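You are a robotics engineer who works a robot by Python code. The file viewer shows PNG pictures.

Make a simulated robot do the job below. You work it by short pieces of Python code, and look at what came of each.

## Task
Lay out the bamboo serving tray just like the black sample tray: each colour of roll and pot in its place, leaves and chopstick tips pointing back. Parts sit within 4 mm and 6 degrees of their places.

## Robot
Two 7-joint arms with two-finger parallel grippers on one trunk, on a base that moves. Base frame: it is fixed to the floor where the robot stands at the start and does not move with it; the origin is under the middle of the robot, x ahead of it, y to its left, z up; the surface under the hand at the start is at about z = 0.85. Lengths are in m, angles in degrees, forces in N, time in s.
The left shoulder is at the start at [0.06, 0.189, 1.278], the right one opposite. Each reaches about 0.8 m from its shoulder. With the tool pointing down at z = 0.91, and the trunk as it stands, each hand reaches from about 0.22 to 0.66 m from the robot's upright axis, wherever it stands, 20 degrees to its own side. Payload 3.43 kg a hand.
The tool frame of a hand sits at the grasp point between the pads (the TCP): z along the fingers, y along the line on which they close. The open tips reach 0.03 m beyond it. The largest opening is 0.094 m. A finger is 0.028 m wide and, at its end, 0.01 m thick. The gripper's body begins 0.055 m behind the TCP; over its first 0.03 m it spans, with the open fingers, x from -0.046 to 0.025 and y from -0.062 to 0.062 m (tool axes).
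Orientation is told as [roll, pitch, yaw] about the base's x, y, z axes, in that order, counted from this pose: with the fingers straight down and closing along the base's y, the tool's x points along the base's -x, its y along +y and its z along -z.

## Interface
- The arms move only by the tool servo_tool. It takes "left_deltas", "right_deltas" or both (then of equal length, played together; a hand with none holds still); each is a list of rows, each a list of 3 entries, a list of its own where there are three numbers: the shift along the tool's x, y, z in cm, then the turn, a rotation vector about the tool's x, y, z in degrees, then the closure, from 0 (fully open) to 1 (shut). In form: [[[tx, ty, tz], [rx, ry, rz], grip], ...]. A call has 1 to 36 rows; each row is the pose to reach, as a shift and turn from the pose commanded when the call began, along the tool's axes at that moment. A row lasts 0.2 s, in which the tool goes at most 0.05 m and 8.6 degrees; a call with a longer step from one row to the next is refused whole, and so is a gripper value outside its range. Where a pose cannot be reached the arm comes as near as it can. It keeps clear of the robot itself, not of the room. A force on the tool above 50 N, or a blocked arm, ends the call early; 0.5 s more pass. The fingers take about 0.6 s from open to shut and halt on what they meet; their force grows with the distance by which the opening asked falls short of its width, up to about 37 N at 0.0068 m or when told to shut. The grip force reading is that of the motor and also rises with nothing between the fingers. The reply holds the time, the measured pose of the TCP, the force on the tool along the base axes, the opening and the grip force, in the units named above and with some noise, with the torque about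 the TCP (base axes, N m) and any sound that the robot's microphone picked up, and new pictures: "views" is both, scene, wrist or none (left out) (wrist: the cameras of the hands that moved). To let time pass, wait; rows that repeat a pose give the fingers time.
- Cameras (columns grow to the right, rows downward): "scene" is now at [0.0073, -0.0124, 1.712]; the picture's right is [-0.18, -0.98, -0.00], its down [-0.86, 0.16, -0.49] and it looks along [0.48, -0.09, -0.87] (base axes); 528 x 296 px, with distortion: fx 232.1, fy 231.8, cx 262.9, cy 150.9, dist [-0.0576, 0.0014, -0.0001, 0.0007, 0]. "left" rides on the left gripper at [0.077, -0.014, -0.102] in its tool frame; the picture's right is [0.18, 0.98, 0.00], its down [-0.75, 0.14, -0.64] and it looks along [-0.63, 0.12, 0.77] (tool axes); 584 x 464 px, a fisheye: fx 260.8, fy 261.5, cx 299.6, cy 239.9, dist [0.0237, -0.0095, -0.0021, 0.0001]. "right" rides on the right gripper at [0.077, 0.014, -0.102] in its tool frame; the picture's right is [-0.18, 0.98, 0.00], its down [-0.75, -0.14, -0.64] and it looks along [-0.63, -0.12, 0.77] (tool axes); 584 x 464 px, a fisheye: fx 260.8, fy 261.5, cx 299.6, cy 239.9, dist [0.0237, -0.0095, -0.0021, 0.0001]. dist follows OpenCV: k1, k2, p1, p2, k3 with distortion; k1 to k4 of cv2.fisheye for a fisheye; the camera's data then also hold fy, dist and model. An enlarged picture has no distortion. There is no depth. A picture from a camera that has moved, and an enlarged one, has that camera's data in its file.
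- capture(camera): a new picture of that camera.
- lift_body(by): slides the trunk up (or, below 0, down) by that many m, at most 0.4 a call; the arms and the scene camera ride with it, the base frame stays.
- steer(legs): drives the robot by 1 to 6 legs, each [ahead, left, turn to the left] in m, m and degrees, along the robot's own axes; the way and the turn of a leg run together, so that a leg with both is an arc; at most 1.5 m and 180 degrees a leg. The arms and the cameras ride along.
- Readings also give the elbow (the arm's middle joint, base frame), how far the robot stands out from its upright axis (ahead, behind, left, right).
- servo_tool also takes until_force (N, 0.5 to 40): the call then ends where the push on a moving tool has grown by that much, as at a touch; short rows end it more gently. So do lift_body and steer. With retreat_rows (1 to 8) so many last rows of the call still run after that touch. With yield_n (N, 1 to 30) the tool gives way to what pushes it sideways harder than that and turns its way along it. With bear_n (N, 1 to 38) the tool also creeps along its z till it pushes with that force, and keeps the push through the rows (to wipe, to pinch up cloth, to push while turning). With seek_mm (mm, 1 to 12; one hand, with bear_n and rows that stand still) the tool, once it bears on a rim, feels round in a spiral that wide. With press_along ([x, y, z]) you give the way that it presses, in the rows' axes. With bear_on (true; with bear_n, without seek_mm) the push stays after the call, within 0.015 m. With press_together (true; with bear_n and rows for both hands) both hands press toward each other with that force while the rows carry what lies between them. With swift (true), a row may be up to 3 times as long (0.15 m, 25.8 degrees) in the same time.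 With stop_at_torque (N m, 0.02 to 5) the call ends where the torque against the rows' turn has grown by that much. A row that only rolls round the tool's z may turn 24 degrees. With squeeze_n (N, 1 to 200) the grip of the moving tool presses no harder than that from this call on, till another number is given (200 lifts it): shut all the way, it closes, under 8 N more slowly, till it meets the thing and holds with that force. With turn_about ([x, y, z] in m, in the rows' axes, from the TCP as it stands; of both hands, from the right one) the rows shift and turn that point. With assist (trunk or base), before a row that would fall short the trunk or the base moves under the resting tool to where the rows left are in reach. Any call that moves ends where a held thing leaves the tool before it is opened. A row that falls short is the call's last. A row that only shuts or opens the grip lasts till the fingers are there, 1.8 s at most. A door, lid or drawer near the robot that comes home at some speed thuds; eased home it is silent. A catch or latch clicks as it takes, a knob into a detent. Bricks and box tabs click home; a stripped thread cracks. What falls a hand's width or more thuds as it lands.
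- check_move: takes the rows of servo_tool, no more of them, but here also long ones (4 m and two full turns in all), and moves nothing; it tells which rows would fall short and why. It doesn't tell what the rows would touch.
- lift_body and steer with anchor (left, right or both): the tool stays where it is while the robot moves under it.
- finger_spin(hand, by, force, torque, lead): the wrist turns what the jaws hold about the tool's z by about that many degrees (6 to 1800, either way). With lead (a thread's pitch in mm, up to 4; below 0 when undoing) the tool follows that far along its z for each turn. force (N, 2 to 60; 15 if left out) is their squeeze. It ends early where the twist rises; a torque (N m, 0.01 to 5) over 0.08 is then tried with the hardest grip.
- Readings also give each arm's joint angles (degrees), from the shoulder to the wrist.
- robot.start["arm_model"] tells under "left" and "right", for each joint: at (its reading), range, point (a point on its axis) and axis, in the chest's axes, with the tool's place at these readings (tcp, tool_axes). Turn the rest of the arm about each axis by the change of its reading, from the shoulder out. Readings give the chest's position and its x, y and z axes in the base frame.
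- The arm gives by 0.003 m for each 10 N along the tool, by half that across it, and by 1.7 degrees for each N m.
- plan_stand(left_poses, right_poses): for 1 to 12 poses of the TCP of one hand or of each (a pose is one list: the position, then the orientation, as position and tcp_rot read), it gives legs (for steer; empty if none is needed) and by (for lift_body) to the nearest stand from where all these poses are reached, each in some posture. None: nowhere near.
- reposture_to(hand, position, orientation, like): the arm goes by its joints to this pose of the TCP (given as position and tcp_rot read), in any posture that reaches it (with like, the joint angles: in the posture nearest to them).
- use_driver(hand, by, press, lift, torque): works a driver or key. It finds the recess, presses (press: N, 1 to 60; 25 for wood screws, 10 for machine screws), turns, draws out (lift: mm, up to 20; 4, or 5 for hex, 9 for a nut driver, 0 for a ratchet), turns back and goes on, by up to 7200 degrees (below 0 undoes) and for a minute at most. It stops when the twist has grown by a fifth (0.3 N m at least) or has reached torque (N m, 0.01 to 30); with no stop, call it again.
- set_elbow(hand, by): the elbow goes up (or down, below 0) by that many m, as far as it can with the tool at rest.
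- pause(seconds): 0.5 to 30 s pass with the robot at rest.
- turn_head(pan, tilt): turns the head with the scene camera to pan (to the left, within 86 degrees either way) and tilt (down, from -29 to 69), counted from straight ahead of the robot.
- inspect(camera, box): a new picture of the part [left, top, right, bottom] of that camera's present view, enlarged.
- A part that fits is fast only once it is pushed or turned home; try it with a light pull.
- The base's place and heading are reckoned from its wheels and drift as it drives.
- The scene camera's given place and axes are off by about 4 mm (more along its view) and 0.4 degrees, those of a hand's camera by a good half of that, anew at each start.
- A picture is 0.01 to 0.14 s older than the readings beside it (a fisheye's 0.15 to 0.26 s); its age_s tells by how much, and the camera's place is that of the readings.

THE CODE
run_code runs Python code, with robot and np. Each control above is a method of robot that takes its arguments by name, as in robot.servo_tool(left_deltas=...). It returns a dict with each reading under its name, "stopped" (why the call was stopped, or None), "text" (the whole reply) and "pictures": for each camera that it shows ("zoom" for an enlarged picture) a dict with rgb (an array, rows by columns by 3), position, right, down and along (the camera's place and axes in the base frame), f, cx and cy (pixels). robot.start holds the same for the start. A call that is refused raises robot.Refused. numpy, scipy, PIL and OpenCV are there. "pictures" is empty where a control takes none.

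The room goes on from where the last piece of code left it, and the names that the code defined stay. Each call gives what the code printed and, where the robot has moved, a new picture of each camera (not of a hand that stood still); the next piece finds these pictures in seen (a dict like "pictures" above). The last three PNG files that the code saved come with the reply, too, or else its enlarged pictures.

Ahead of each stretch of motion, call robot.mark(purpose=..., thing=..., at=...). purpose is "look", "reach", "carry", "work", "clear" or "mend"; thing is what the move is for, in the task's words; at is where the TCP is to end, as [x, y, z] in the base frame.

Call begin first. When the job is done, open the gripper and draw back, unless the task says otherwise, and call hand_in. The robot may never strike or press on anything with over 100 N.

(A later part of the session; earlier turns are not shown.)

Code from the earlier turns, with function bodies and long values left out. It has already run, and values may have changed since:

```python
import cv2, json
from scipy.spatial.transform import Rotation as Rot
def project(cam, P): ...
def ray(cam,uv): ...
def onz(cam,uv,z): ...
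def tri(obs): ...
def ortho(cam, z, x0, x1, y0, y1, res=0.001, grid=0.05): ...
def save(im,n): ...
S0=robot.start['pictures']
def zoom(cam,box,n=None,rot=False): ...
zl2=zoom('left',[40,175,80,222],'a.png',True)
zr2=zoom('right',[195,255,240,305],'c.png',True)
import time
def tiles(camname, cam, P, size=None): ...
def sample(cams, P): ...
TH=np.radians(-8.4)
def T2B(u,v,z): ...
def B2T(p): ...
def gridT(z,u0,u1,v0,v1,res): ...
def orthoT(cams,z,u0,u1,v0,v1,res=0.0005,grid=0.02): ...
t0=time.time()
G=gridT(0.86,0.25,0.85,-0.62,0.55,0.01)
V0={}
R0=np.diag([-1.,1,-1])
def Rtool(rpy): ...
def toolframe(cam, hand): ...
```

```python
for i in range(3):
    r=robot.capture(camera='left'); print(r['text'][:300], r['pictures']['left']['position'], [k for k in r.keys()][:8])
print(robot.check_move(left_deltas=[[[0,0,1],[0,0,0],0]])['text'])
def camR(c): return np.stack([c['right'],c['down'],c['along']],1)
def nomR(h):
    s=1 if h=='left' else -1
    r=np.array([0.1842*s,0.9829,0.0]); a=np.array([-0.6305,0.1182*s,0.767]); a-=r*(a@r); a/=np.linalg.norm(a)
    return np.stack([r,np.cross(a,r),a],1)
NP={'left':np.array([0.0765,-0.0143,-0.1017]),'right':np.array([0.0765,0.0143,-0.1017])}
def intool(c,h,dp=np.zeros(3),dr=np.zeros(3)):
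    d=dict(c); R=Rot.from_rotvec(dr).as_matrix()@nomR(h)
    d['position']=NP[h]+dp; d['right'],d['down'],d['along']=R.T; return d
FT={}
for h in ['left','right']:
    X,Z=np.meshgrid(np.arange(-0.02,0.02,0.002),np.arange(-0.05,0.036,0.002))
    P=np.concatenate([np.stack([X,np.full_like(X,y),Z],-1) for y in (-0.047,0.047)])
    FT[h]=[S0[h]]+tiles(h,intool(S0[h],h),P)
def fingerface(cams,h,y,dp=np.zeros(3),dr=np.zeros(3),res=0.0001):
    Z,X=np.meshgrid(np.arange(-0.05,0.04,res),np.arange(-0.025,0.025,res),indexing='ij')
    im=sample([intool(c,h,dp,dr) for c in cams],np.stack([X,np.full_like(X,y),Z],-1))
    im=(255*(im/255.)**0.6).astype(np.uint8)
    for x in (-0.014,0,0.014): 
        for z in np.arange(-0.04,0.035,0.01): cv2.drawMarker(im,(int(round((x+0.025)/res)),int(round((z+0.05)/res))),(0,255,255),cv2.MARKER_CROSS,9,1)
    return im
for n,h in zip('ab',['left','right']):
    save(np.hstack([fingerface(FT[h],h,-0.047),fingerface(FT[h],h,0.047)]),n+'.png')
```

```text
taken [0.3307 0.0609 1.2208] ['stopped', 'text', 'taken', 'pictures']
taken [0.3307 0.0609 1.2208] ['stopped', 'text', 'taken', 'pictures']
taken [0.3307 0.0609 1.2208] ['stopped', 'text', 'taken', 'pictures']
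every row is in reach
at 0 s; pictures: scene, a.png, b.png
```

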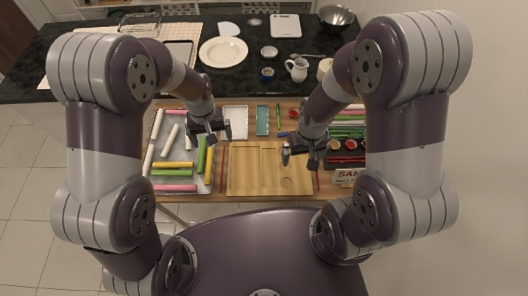

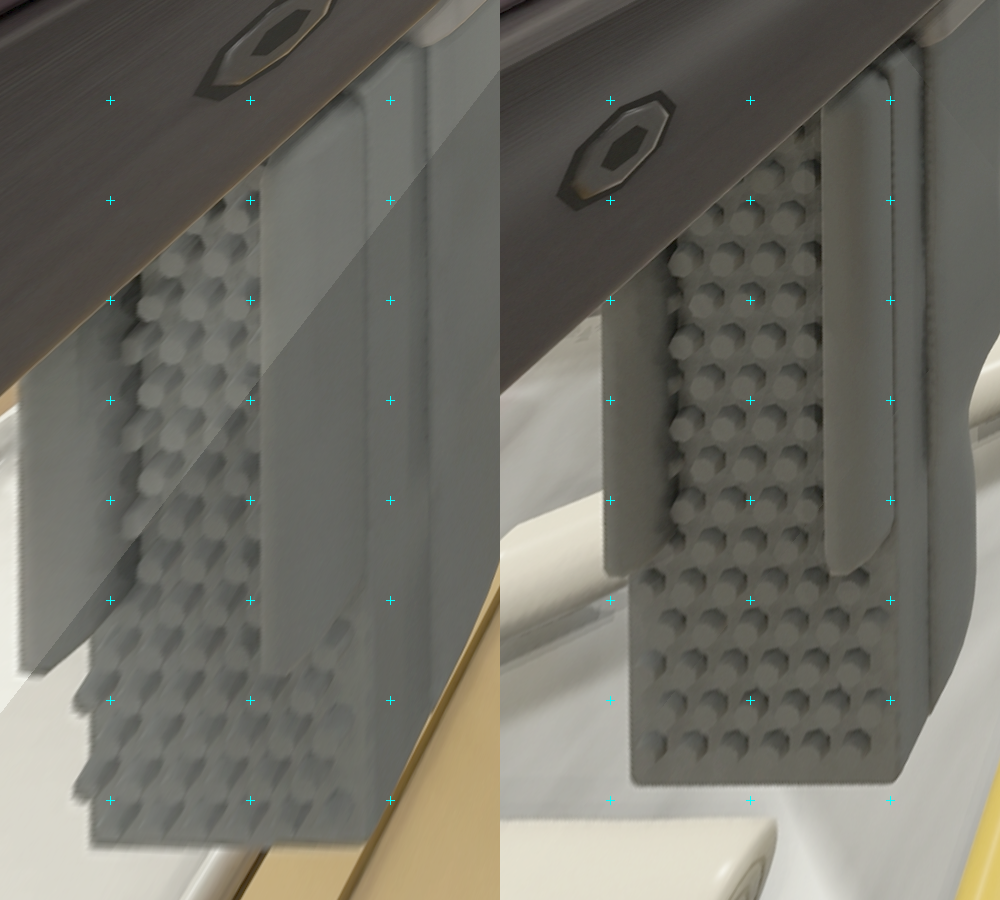

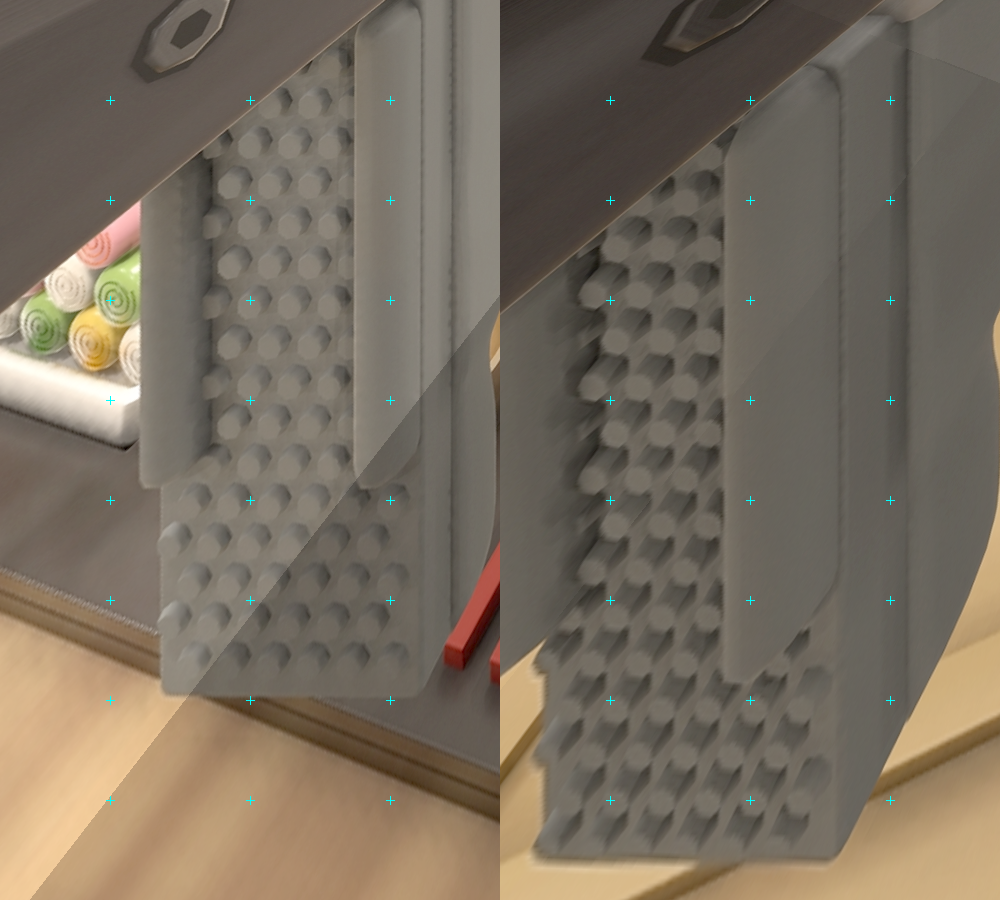

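```python
for h in ['left','right']:
    Y,Z=np.meshgrid(np.arange(-0.05,0.05,0.002),np.arange(-0.07,-0.05,0.002))
    FT[h]+=tiles(h,intool(S0[h],h),np.stack([np.full_like(Y,0.02),Y,Z],-1))
def railface(cams,h,x,dp=np.zeros(3),dr=np.zeros(3),res=0.0001):
    Z,Y=np.meshgrid(np.arange(-0.045,-0.085,-res),np.arange(-0.065,0.065,res),indexing='ij')
    im=sample([intool(c,h,dp,dr) for c in cams],np.stack([np.full_like(Y,x),Y,Z],-1))
    im=(255*(im/255.)**0.5).astype(np.uint8)
    return im
save(np.vstack([railface(FT[h],h,0.02) for h in ['left','right']]),'a.png')
```

```text
at 0 s; pictures: a.png
```

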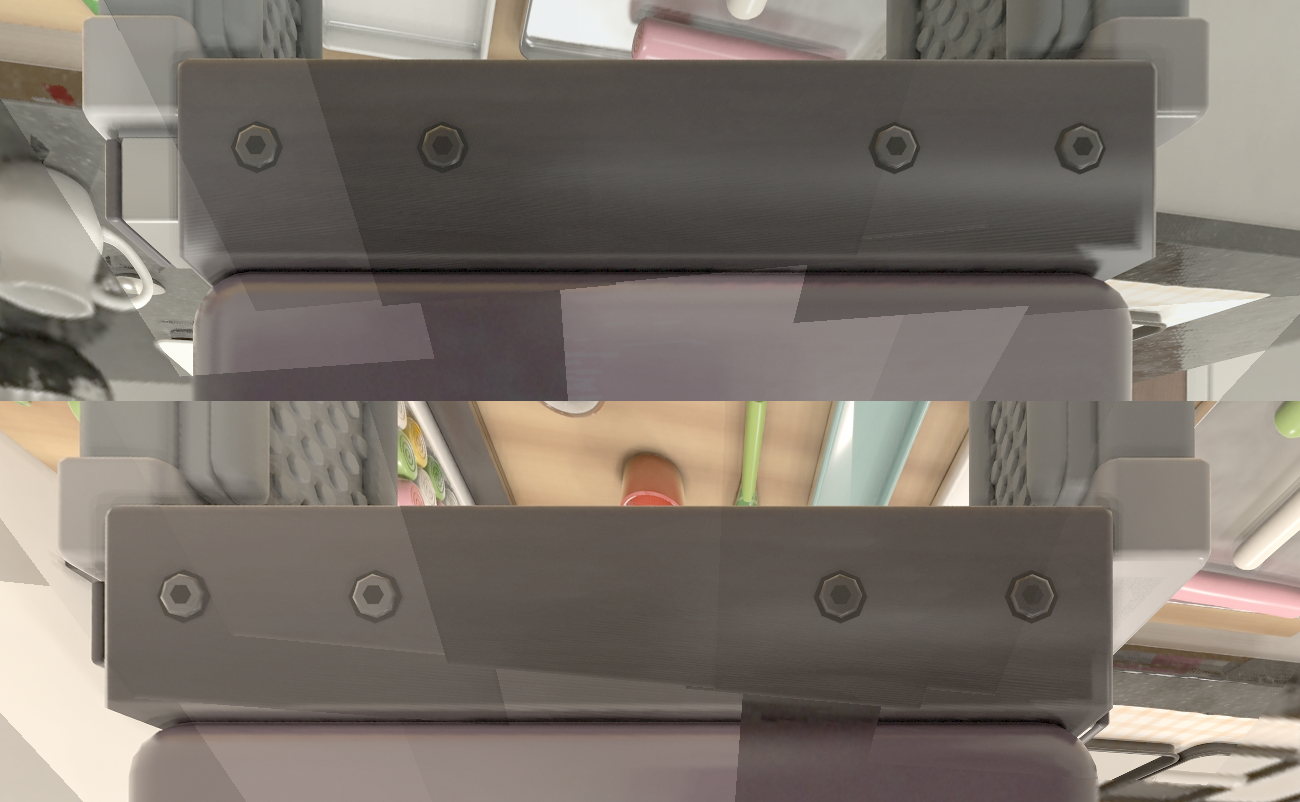

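```python
from scipy.optimize import least_squares
def unit(v): v=np.asarray(v,float); return v/np.linalg.norm(v,axis=-1,keepdims=True)
def face_ray(h,y,px,py):  # camera-frame ray
    P=np.array([-0.025+px*1e-4,y,-0.05+py*1e-4]); return unit(nomR(h).T@(P-NP[h]))
def rail_ray(h,px,py):
    P=np.array([0.02,-0.065+px*1e-4,-0.045-py*1e-4]); return unit(nomR(h).T@(P-NP[h]))
# gripper observations: (hand, name, side, ray, half opening)
GO=[]
for h,scr,rc in [('left',[(256,145),(442,145.5),(896,146.5),(1082,147)],[(179,59),(1156,62)]),('right',[(181,193.5),(373,193.5),(841,194),(1033,194.5)],[(106,104),(1112,106)])]:
    for (nm,s),p in zip([('s1',-1),('s2',-1),('s2',1),('s1',1)],scr): GO.append((h,nm,s,rail_ray(h,*p),0))
    for s,p in zip((-1,1),rc): GO.append((h,'rc',s,rail_ray(h,*p),0))
FP={('left',-1):dict(tm=(90,846),tp=(373,844),r1=(19,674),r2=(262,677),r2b=(262,160)),
    ('left',1):dict(tm=(131,785),tp=(399,783),r1=(104,575),r2=(326,574),r2b=(322,112)),
    ('right',-1):dict(tm=(162,695),tp=(422,695),r1=(141,488),r2=(355,488),r2b=(356,30)),
    ('right',1):dict(tm=(41,858),tp=(337,859),r2=(225,684),r2b=(225,150))}
for (h,s),d in FP.items():
    for nm,p in d.items(): GO.append((h,nm,s,face_ray(h,0.047*s,*p),0.047))
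# world observations from the first mosaics
def pan(camname,panel,px,py):
    v1=0.52 if panel=='A' else 0.02
    P=T2B(0.82-py*0.0005,v1-px*0.0005,0.86); c=S0[camname]
    return unit(camR(c).T@(P-c['position']))
W0={'bFL':dict(scene=('A',831,622),left=('A',826,636)),
'bFR':dict(scene=('A',1070,626),left=('A',1063,641),right=('A',1063,626)),
'bNL':dict(scene=('A',823,1006),left=('A',818,1018),right=('A',813,1011)),
'bNR':dict(scene=('A',1063,1011),left=('A',1056,1022),right=('A',1055,1016)),
'nFL':dict(scene=('A',1087,644),left=('A',1081,659),right=('A',1080,645)),
'nFR':dict(scene=('A',1203,647),left=('A',1196,662),right=('A',1198,647)),
'nNL':dict(scene=('A',1080,993),left=('A',1074,1005),right=('A',1073,998)),
'nNR':dict(scene=('A',1197,996),left=('A',1190,1007),right=('A',1191,1000)),
'tFL':dict(scene=('A',812,573),left=('A',808,587)),
'tNL':dict(scene=('A',803,1056),left=('A',798,1066),right=('A',793,1060)),
'tNR':dict(scene=('B',466,1069),left=('B',460,1079),right=('B',464,1074)),
'tFR':dict(left=('B',467,601),right=('B',475,584)),
'c1':dict(scene=('B',265.5,963.5),left=('B',259,975.5),right=('B',261,968)),
'c2':dict(scene=('B',268.5,823),left=('B',261.5,835),right=('B',264,825)),
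'c3':dict(left=('B',264,695.5),right=('B',267,681.5)),
'rFL':dict(left=('B',339,698),right=('B',343,684)),
'rNR':dict(scene=('B',452,725),left=('B',444,738),right=('B',451,726)),
}
names=list(W0)
def gp(g,nm,s,w):
    xs,zs,y1,y2,xr,zr,yr,dl,a,x1,x2,yp,ze,zb=g
    return {'s1':[xs,s*y1,zs],'s2':[xs,s*y2,zs],'rc':[xr,s*yr,zr],'tm':[-a,s*(w+dl),0.03],'tp':[a,s*(w+dl),0.03],
      'r1':[x1,s*(w+yp),ze],'r2':[x2,s*(w+yp),ze],'r2b':[x2,s*(w+yp),zb]}[nm]
g0=np.array([0.02,-0.06,0.042,0.023,0.02,-0.052,0.05,0.001,0.0135,-0.011,0.011,-0.001,0.008,-0.04])
def truecam(c,camname,e):
    # e: 3 shifts (camera axes) and 3 turns (camera axes)
    R=camR(c); u,_,vt=np.linalg.svd(R); R=u@vt
    return c['position']+R@e[:3], R@Rot.from_rotvec(e[3:]).as_matrix()
def res(x):
    E={'left':x[0:6],'right':x[6:12],'scene':x[12:18]}; g=x[18:32]; zt=x[32]; Pw=x[33:].reshape(-1,2)
    out=[]
    for h,nm,s,d,w in GO:
        p=NP[h]+nomR(h)@E[h][:3]; R=nomR(h)@Rot.from_rotvec(E[h][3:]).as_matrix()
        out+=list((unit(R.T@(np.array(gp(g,nm,s,w))-p))-d)/(0.003 if nm=='r2b' else 0.001))
    for i,n in enumerate(names):
        for cn,o in W0[n].items():
            p,R=truecam(S0[cn],cn,E[cn]); out+=list((unit(R.T@(np.r_[Pw[i],zt]-p))-pan(cn,*o))/(0.0005 if cn=='scene' else 0.001))
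    for h in ['left','right']: out+=list(E[h][:3]/0.002)+list(E[h][3:]/0.003)
    out+=list(E['scene'][:3]/0.004)+list(E['scene'][3:]/0.005)
    out+=list((g-g0)/0.02); out.append((g[7]-0.001)/0.002)
    return np.array(out)
Pw0=[]
for n in names:
    cn,o=list(W0[n].items())[0]; Pw0.append(T2B(0.82-o[2]*0.0005,(0.52 if o[0]=='A' else 0.02)-o[1]*0.0005,0.86)[:2])
x0=np.r_[np.zeros(18),g0,0.86,np.ravel(Pw0)]
sol=least_squares(res,x0,x_scale=0.001); x=sol.x
sd=np.sqrt(np.diag(np.linalg.inv(sol.jac.T@sol.jac)))
np.set_printoptions(precision=4,suppress=True,linewidth=160)
print('rms',np.sqrt(np.mean(sol.fun**2)))
for k,i in [('left',0),('right',6),('scene',12)]: print(k,x[i:i+3]*1000,np.degrees(x[i+3:i+6]),'sd',sd[i:i+3]*1000,np.degrees(sd[i+3:i+6]))
print('g',x[18:32]*1000,'\nzt',x[32],sd[32])
for n,p in zip(names,x[33:].reshape(-1,2)): print(n,p,B2T(np.r_[p,0])[:2]*1000)
```

```text
rms 0.45611794995224253
left [-0.9728 -0.009  -1.9845] [-0.2204 -0.0008 -0.0702] sd [0.1529 0.321  1.3054] [0.0919 0.0532 0.0349]
right [ 2.9095 -2.2076  2.9   ] [ 0.2203 -0.0225 -0.1076] sd [0.1687 0.2864 1.2604] [0.0874 0.0582 0.0383]
scene [-2.6347  0.955   5.2081] [-0.2011 -0.0181 -0.0132] sd [2.5443 2.4984 1.3872] [0.1554 0.1536 0.0788]
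g [ 23.7054 -63.378   39.3296  21.6088  23.1792 -54.7504  46.9401   0.4962  13.7485 -12.3279   9.4882  -2.2034   3.7161 -42.1002] 
zt 0.8648045476726051 0.0016173656379203192
bFL [0.5112 0.0316] [501.1102 105.986 ]
bFR [ 0.4918 -0.0846] [498.8447 -11.8398]
bNL [0.3243 0.0631] [311.5752 109.822 ]
bNR [ 0.3049 -0.0533] [309.4004  -8.21  ]
nFL [ 0.4816 -0.0917] [489.8004 -20.37  ]
nFR [ 0.472  -0.1482] [488.5606 -77.6178]
nNL [ 0.3122 -0.0632] [318.07   -16.9261]
nNR [ 0.3027 -0.12  ] [317.0185 -74.4731]
tFL [0.5366 0.0371] [525.3712 115.1145]
tNL [0.3019 0.0764] [287.5471 119.6827]
tNR [ 0.2479 -0.2465] [ 281.2062 -207.6258]
tFR [ 0.4826 -0.2859] [ 519.1503 -212.3159]
c1 [ 0.3133 -0.156 ] [ 332.7487 -108.5058]
c2 [ 0.3819 -0.1675] [ 402.2741 -109.895 ]
c3 [ 0.4505 -0.179 ] [ 471.829  -111.2745]
rFL [ 0.4439 -0.2155] [ 470.6459 -148.3324]
rNR [ 0.4164 -0.2643] [ 450.5372 -200.6346]
at 0 s; pictures: none, as the robot has not moved
```

```python
E={'left':x[0:6].copy(),'right':x[6:12].copy(),'scene':x[12:18].copy()}
G_fit=x[18:32].copy(); TH0=TH; 
RAY0={n:{cn:pan(cn,*o) for cn,o in W0[n].items()} for n in names}
TRAY0={n:np.r_[p,x[32]] for n,p in zip(names,x[33:].reshape(-1,2))}
def fix(c,cn):
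    p,R=truecam(c,cn,E[cn]); d=dict(c); d['position']=p; d['right'],d['down'],d['along']=R.T; return d
def fixall(cs,cn): return [fix(c,cn) for c in cs]
TH=np.radians(-9.51)
for n in names: print(n,B2T(TRAY0[n])*1000)
F0={k:fixall(v,k) for k,v in V0.items()}
class View:
    def __init__(s,cams,z,u0,u1,v0,v1,res,grid=0.01,gamma=1):
        s.cams=cams; s.z=z; s.u1=u1; s.v1=v1; s.res=res; s.th=TH
        s.im=orthoT(cams,z,u0,u1,v0,v1,res,grid)
        if gamma!=1: s.im=(255*(s.im/255.)**gamma).astype(np.uint8)
        s.o=B2T(cams[0]['position'])
    def P(s,px,py): return np.array([s.u1-py*s.res,s.v1-px*s.res,s.z])
    def at(s,px,py,z):
        d=s.P(px,py)-s.o; return s.o+d*(z-s.o[2])/d[2]
def triV(*obs):
    A=np.zeros((3,3)); b=np.zeros(3); L=[]
    for v,px,py in obs:
        d=unit(v.P(px,py)-v.o); M=np.eye(3)-np.outer(d,d); A+=M; b+=M@v.o; L.append((M,v.o))
    P=np.linalg.solve(A,b); return np.round(P*1000,1),[round(np.linalg.norm(M@(P-o))*1000,2) for M,o in L]
vs={k:View(F0[k],0.865,0.52,0.74,-0.24,0.02,0.0002,0.02) for k in F0}
for n,k in zip('abc',vs): save(vs[k].im,n+'.png')
```

```text
bFL [498.963  115.6736 864.8045]
bFR [498.9804  -2.174  864.8045]
bNL [309.3893 115.8372 864.8045]
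bNR [309.5014  -2.2148 864.8045]
nFL [490.1031 -10.8778 864.8045]
nFR [489.9726 -68.1389 864.8045]
nNL [318.3382 -10.7612 864.8045]
nNR [318.4017 -68.3178 864.8045]
tFL [523.0427 125.2703 864.8045]
tNL [285.1747 125.2306 864.8045]
tNR [ 285.1756 -202.1393  864.8045]
tFR [ 523.1659 -202.2191  864.8045]
c1 [ 334.7883 -102.0395  864.8045]
c2 [ 404.3275 -102.0816  864.8045]
c3 [ 473.8961 -102.1134  864.8045]
rFL [ 473.431  -139.1872  864.8045]
rNR [ 454.3394 -191.8692  864.8045]
at 0 s; pictures: a.png, b.png, c.png
```

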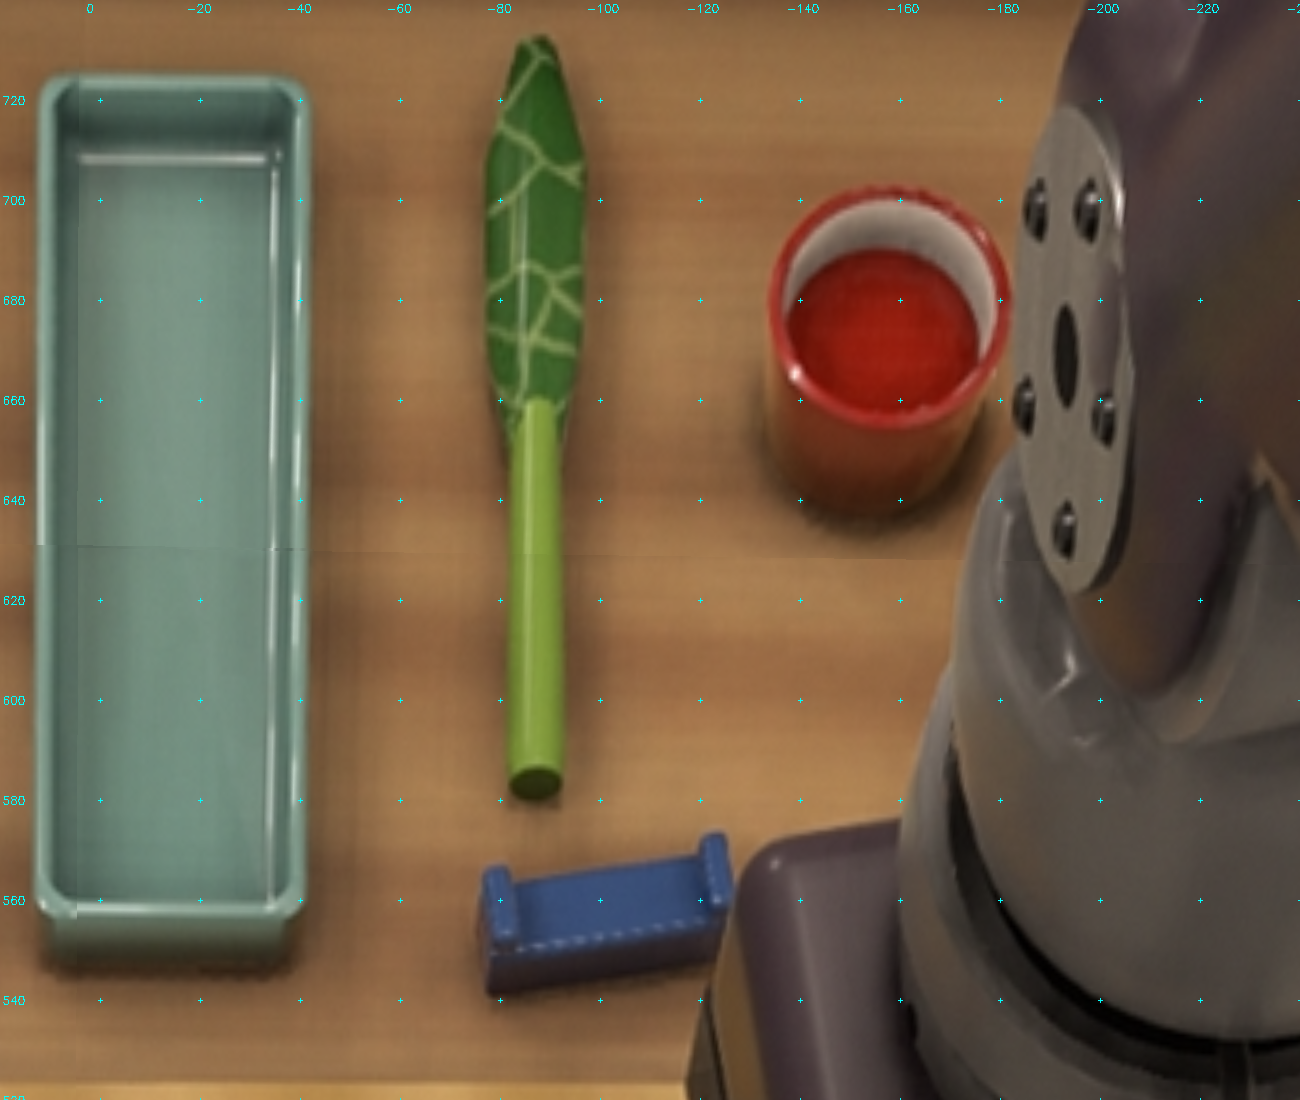

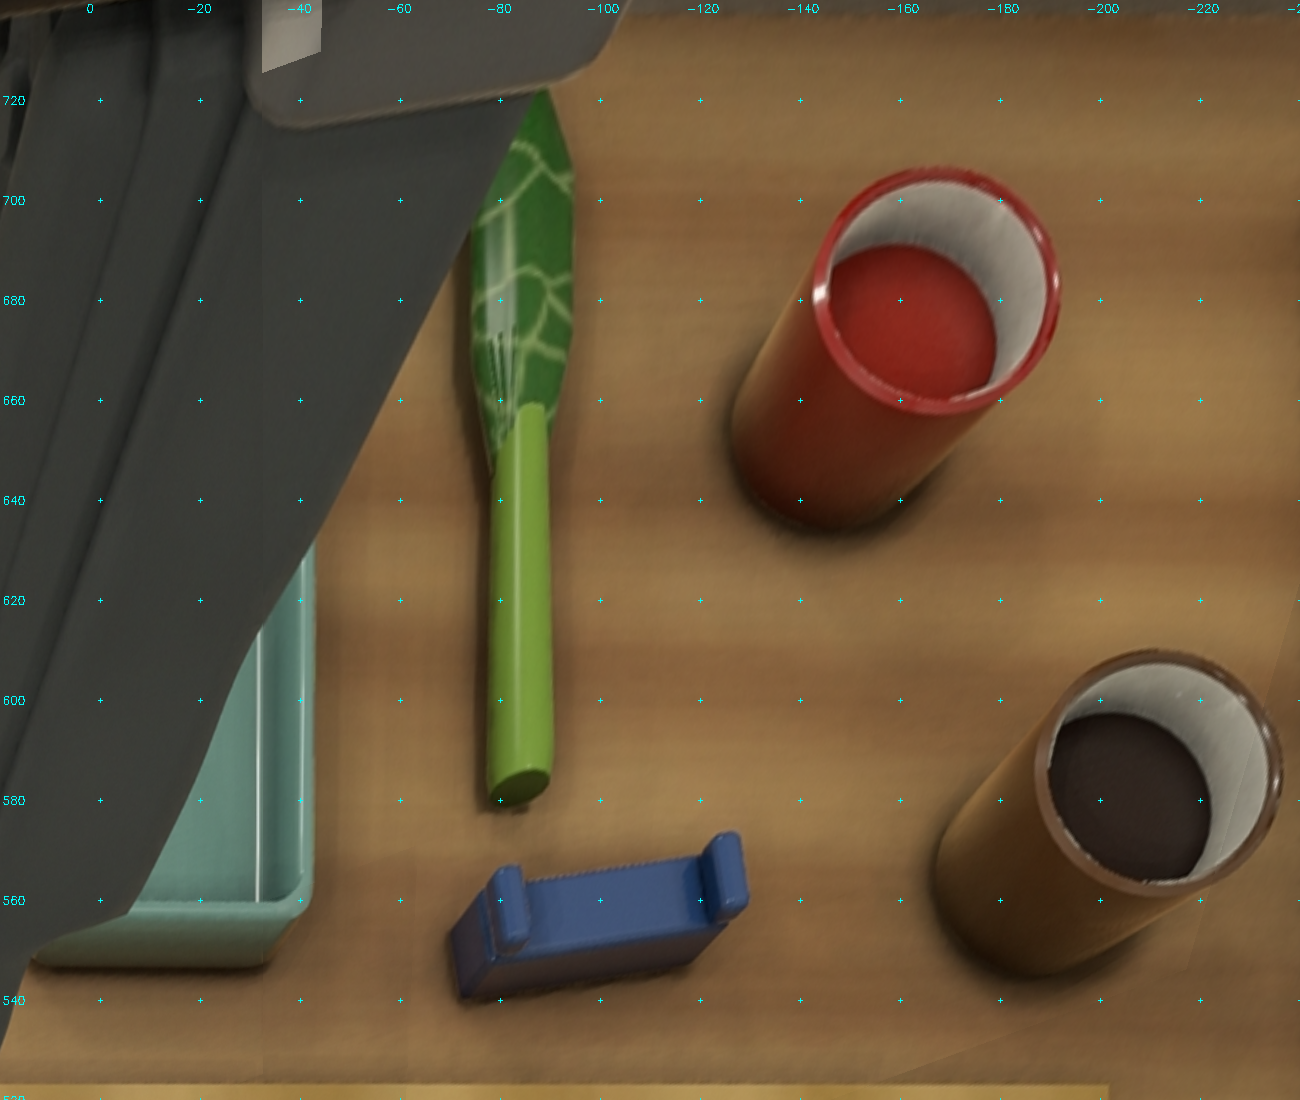

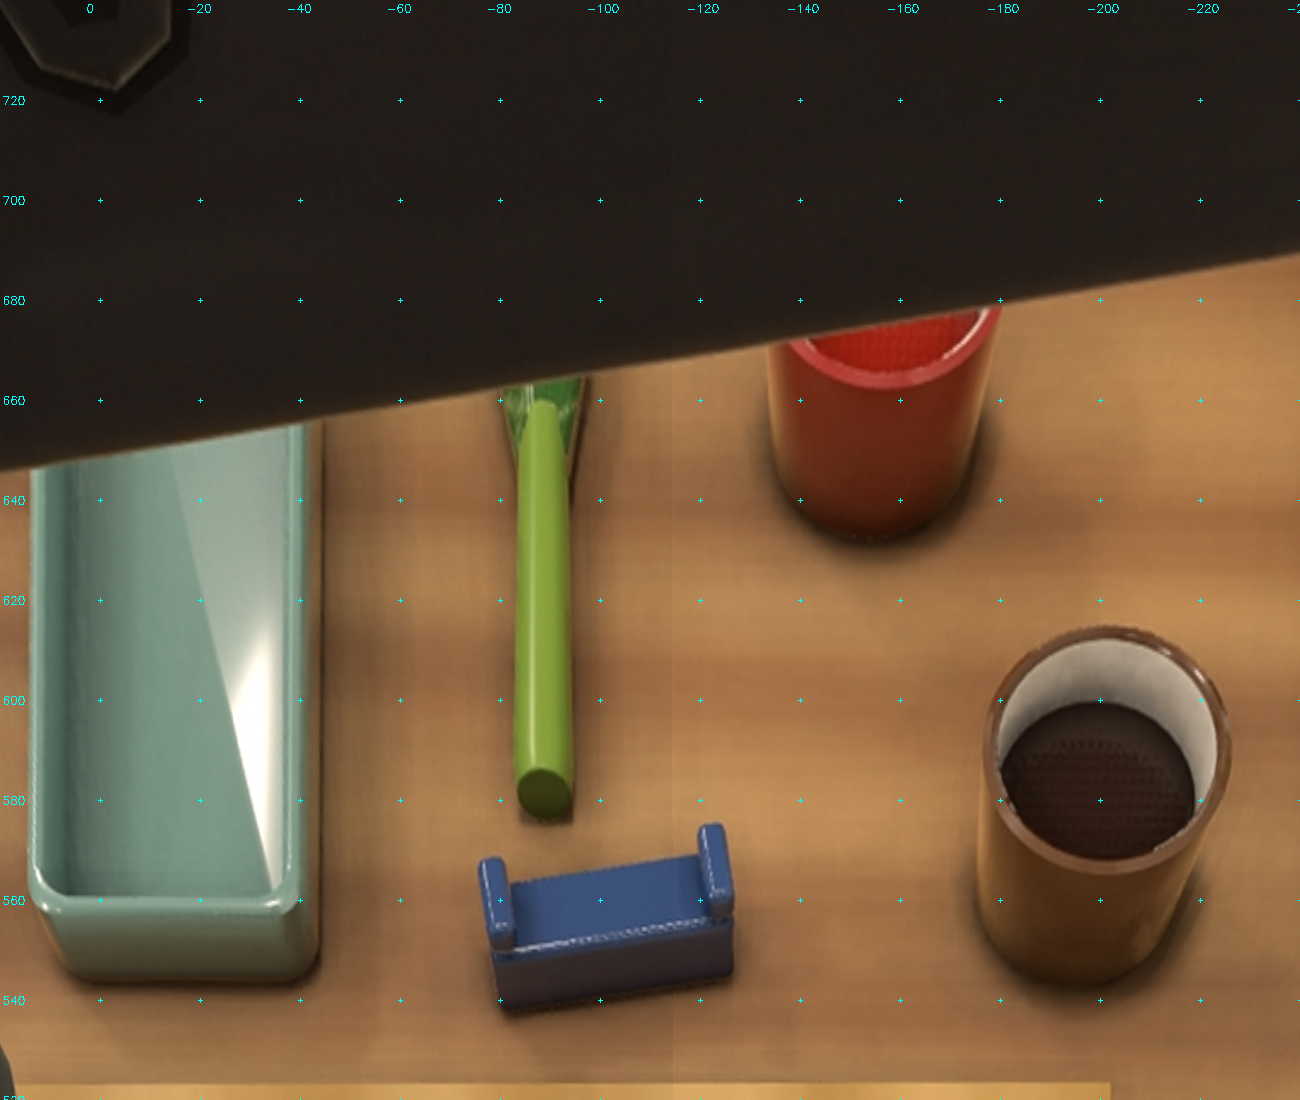

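```python
s_,l_,r_=vs['scene'],vs['left'],vs['right']
print('red rim',triV((s_,890,307),(l_,937,290)))
print('brown rim',triV((l_,1158,773),(r_,1106,750)))
print('stem end',triV((s_,536,782),(l_,518,787),(r_,543,792)))
print('stem top end',triV((s_,539,399),(l_,532,404),(r_,544,400)))
print('leaf vein',triV((s_,550,286),(l_,549,287)))
print('rest bottom NL',triV((s_,489,994),(l_,460,998),(r_,501,1013)))
print('rest top NL',triV((s_,490,952),(l_,494,960),(r_,494,955)))
print('rest horn R far',triV((s_,714,836),(l_,729,834),(r_,711,825)))
print('rest horn L far',triV((s_,497,869),(l_,509,868),(r_,492,859)))
print('rest saddle far R',triV((s_,699,858),(l_,704,857),(r_,699,854)))
print('teal rim NR',triV((s_,293,903),(l_,298,906),(r_,290,903)))
print('teal rim NL',triV((s_,50,905),(r_,45,903)))
print('teal bottom near', s_.at(170,966,0.85),l_.at(150,967,0.85),r_.at(180,982,0.85))
vp={k:View(F0[k],0.87,0.51,0.74,0.02,0.28,0.0002,0.02) for k in ['scene','left']}
save(vp['scene'].im,'a.png'); save(vp['left'].im,'b.png')
vq=View(F0['right'],0.865,0.36,0.60,-0.54,-0.24,0.00025,0.02); save(vq.im,'c.png')
```

```text
red rim (array([ 666.2, -155.3,  880.5]), [np.float64(0.08), np.float64(0.08)])
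brown rim (array([ 573.8, -197.4,  880.9]), [np.float64(0.29), np.float64(0.29)])
stem end (array([588.5, -87.9, 857.6]), [np.float64(0.1), np.float64(0.31), np.float64(0.22)])
stem top end (array([662.5, -88.3, 862.2]), [np.float64(0.23), np.float64(0.45), np.float64(0.63)])
leaf vein (array([683.1, -90.1, 864.5]), [np.float64(0.04), np.float64(0.04)])
rest bottom NL (array([548.8, -78.7, 852. ]), [np.float64(0.51), np.float64(0.19), np.float64(0.35)])
rest top NL (array([548.4, -78.5, 865.6]), [np.float64(0.86), np.float64(0.72), np.float64(0.39)])
rest horn R far (array([ 569.2, -122.1,  870.7]), [np.float64(0.17), np.float64(0.12), np.float64(0.28)])
rest horn L far (array([562.8, -79. , 870.3]), [np.float64(0.13), np.float64(0.16), np.float64(0.29)])
rest saddle far R (array([ 567.4, -119.7,  866.7]), [np.float64(0.16), np.float64(0.02), np.float64(0.18)])
teal rim NR (array([557.5, -38.6, 867.3]), [np.float64(0.35), np.float64(0.22), np.float64(0.14)])
teal rim NL (array([557.3,  10. , 867.5]), [np.float64(0.11), np.float64(0.11)])
teal bottom near [ 0.5563 -0.0141  0.85  ] [ 0.5563 -0.0152  0.85  ] [ 0.5566 -0.0113  0.85  ]
at 0 s; pictures: a.png, b.png, c.png
```

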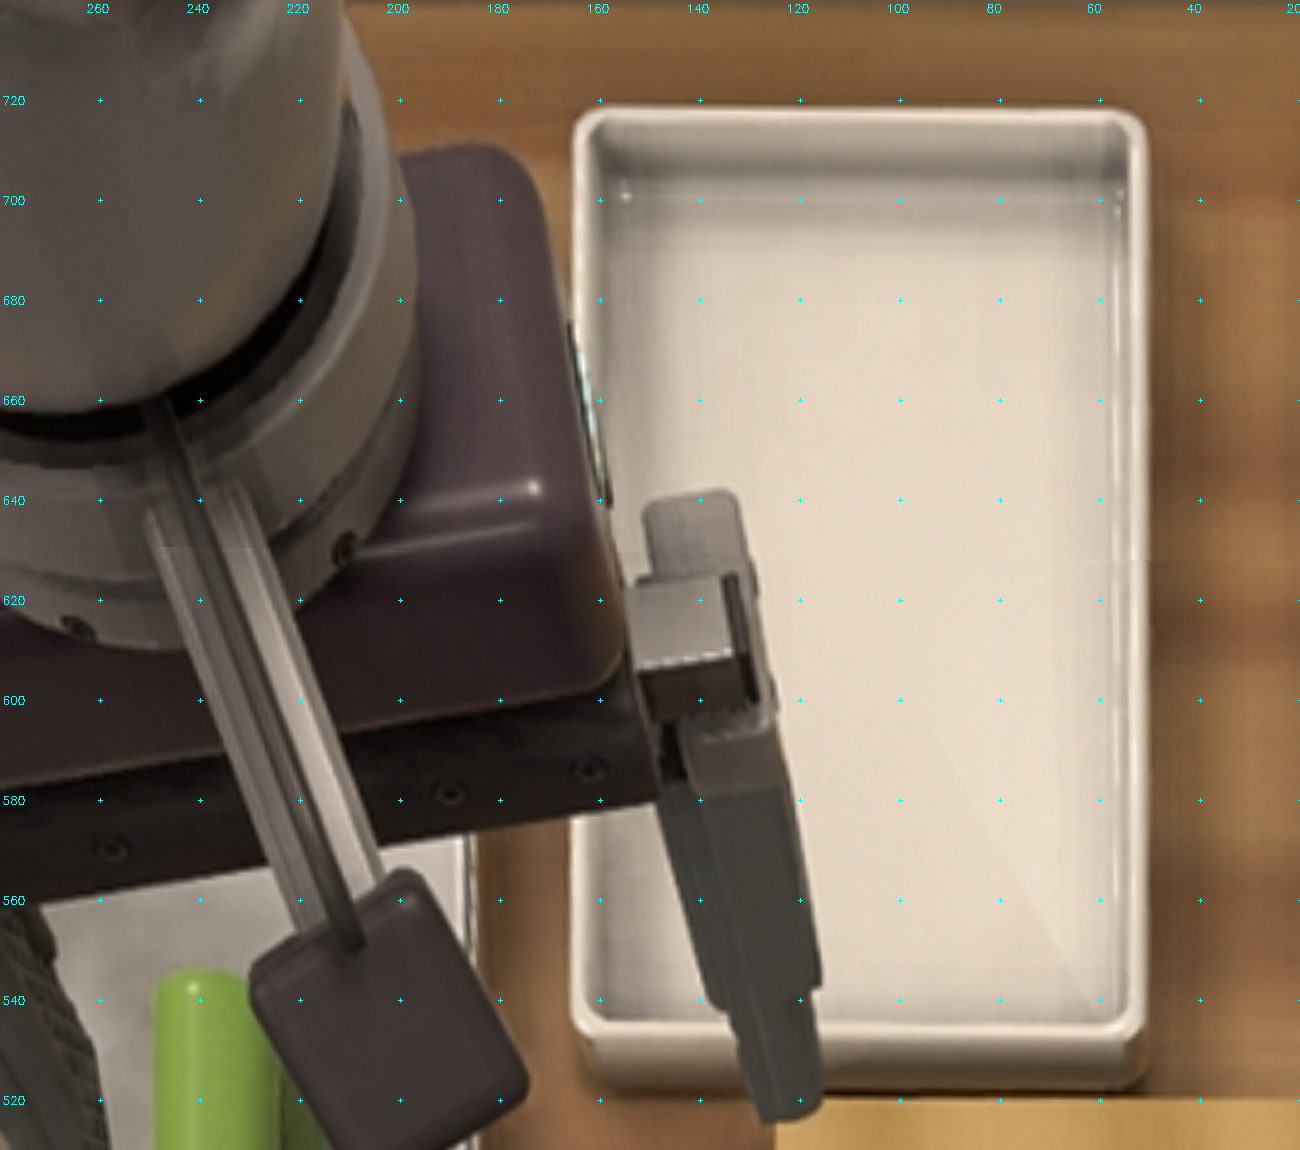

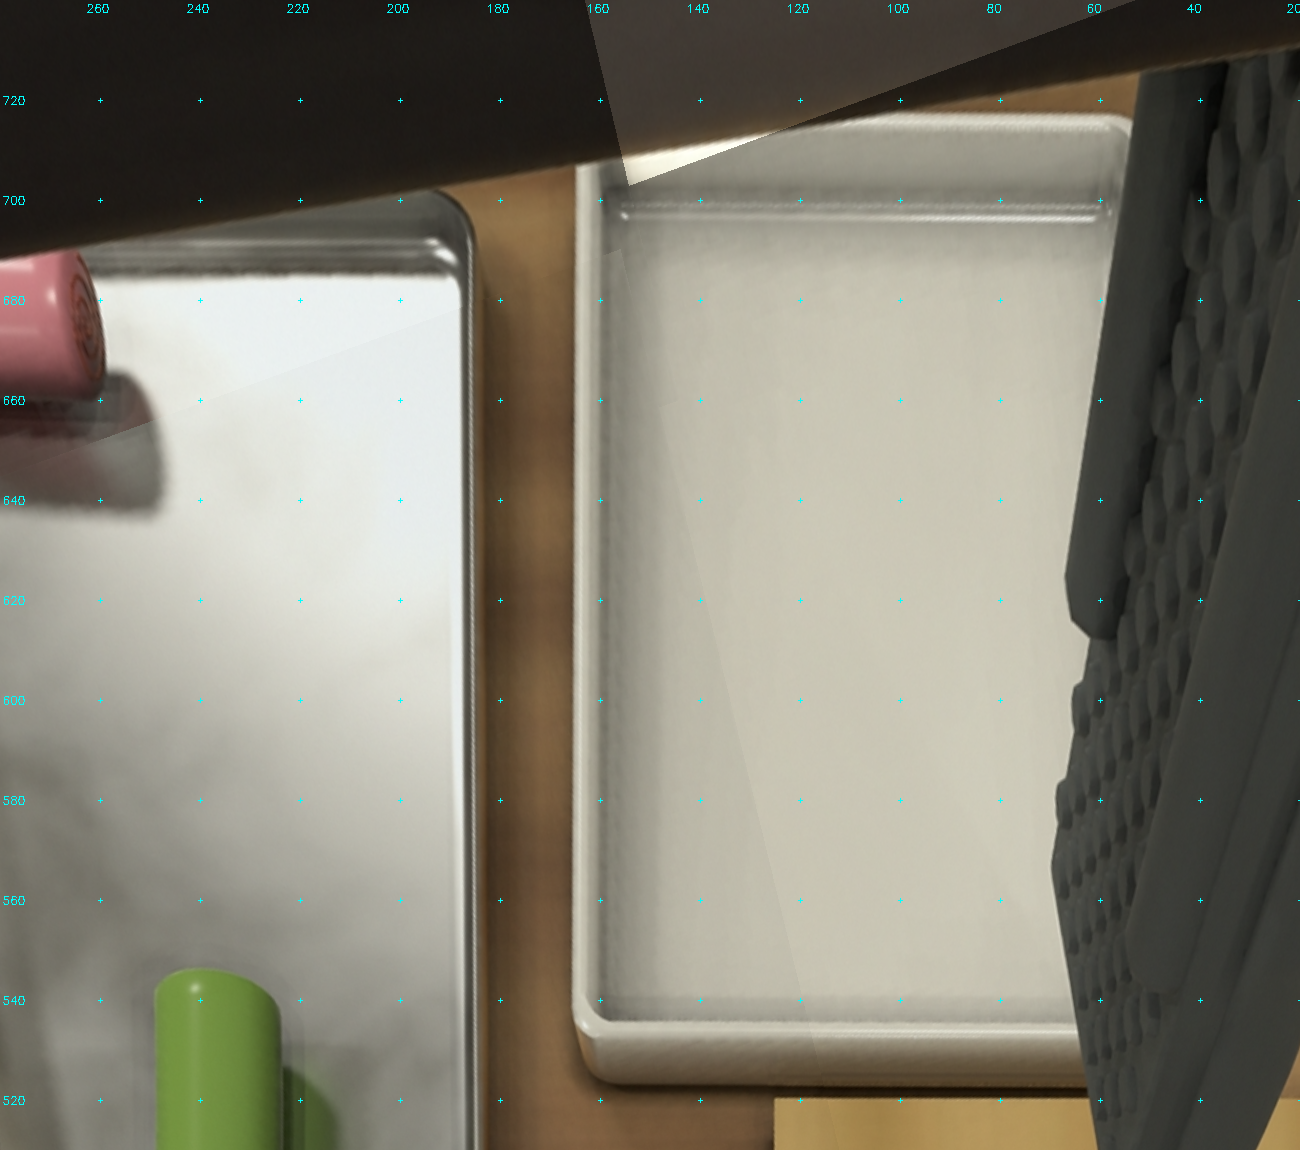

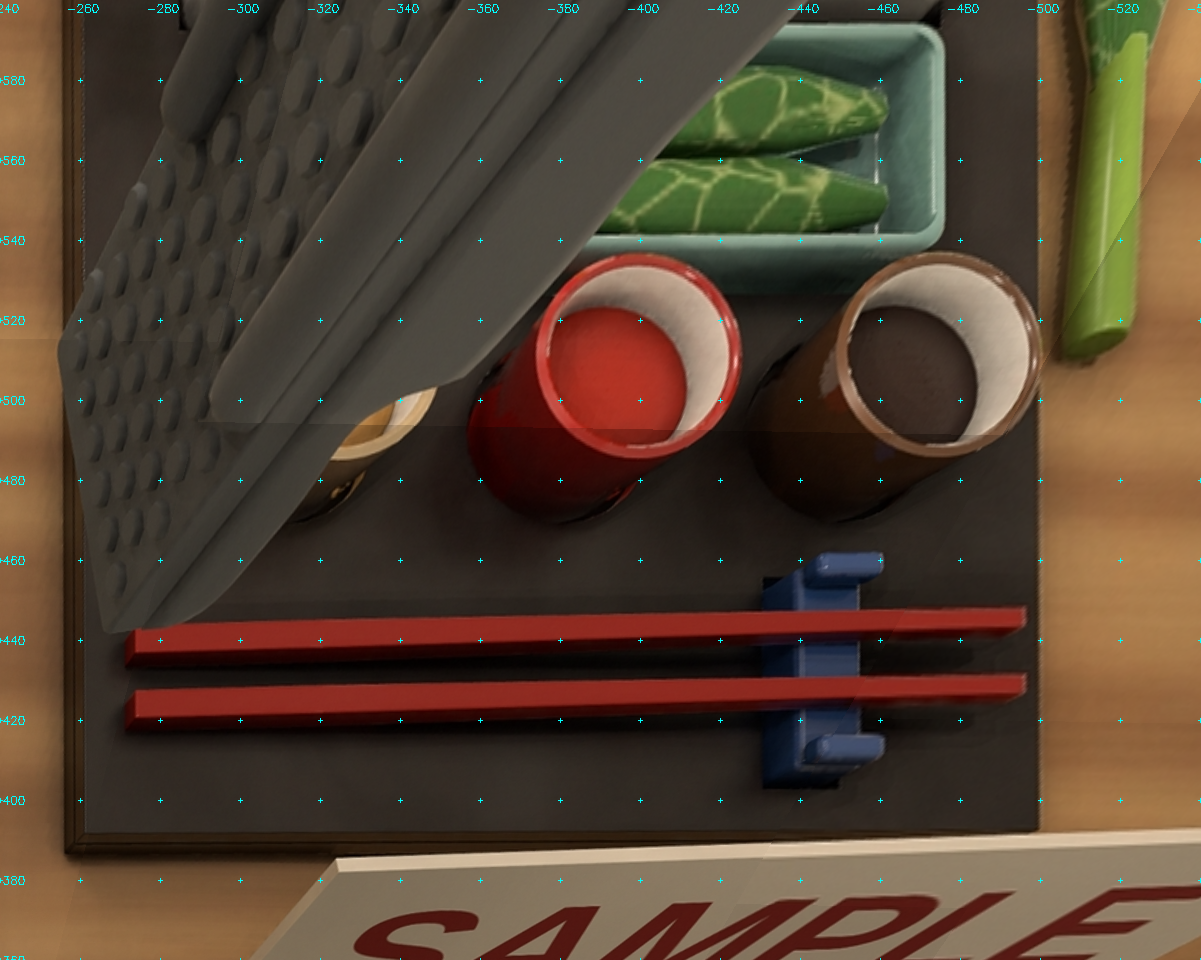

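```python
vq2=View(F0['scene'],0.865,0.38,0.74,-0.54,-0.24,0.0003,0.02); save(vq2.im,'a.png')
vq3=View(F0['left'],0.865,0.38,0.74,-0.54,-0.24,0.0003,0.02,0.8); save(vq3.im,'b.png')
# end face of the sample's rolls, on the plane v=const
def faceV(cams,v,u0,u1,z0,z1,res=0.00015):
    Z,U=np.meshgrid(np.arange(z1,z0,-res),np.arange(u1,u0,-res),indexing='ij')
    P=T2B(U,np.full_like(U,v),0); P[...,2]=Z
    im=sample(cams,P)
    for z in np.arange(z0,z1,0.01):
        r=int(round((z1-z)/res)); cv2.putText(im,'%d'%round(z*1000),(2,r+4),0,0.38,(0,255,255),1)
        for u in np.arange(u0,u1,0.01): cv2.drawMarker(im,(int(round((u1-u)/res)),r),(0,255,255),cv2.MARKER_CROSS,5,1)
    for u in np.arange(u0,u1,0.01): cv2.putText(im,'%d'%round(u*1000),(int(round((u1-u)/res))-12,12),0,0.38,(0,255,255),1)
    return im
save(np.vstack([faceV([fix(zl2,'left')]+F0['left'],-0.298,0.58,0.73,0.85,0.95),faceV([fix(zr2,'right')]+F0['right'],-0.298,0.58,0.73,0.85,0.95)]),'c.png')
```

```text
at 0 s; pictures: a.png, b.png, c.png
```

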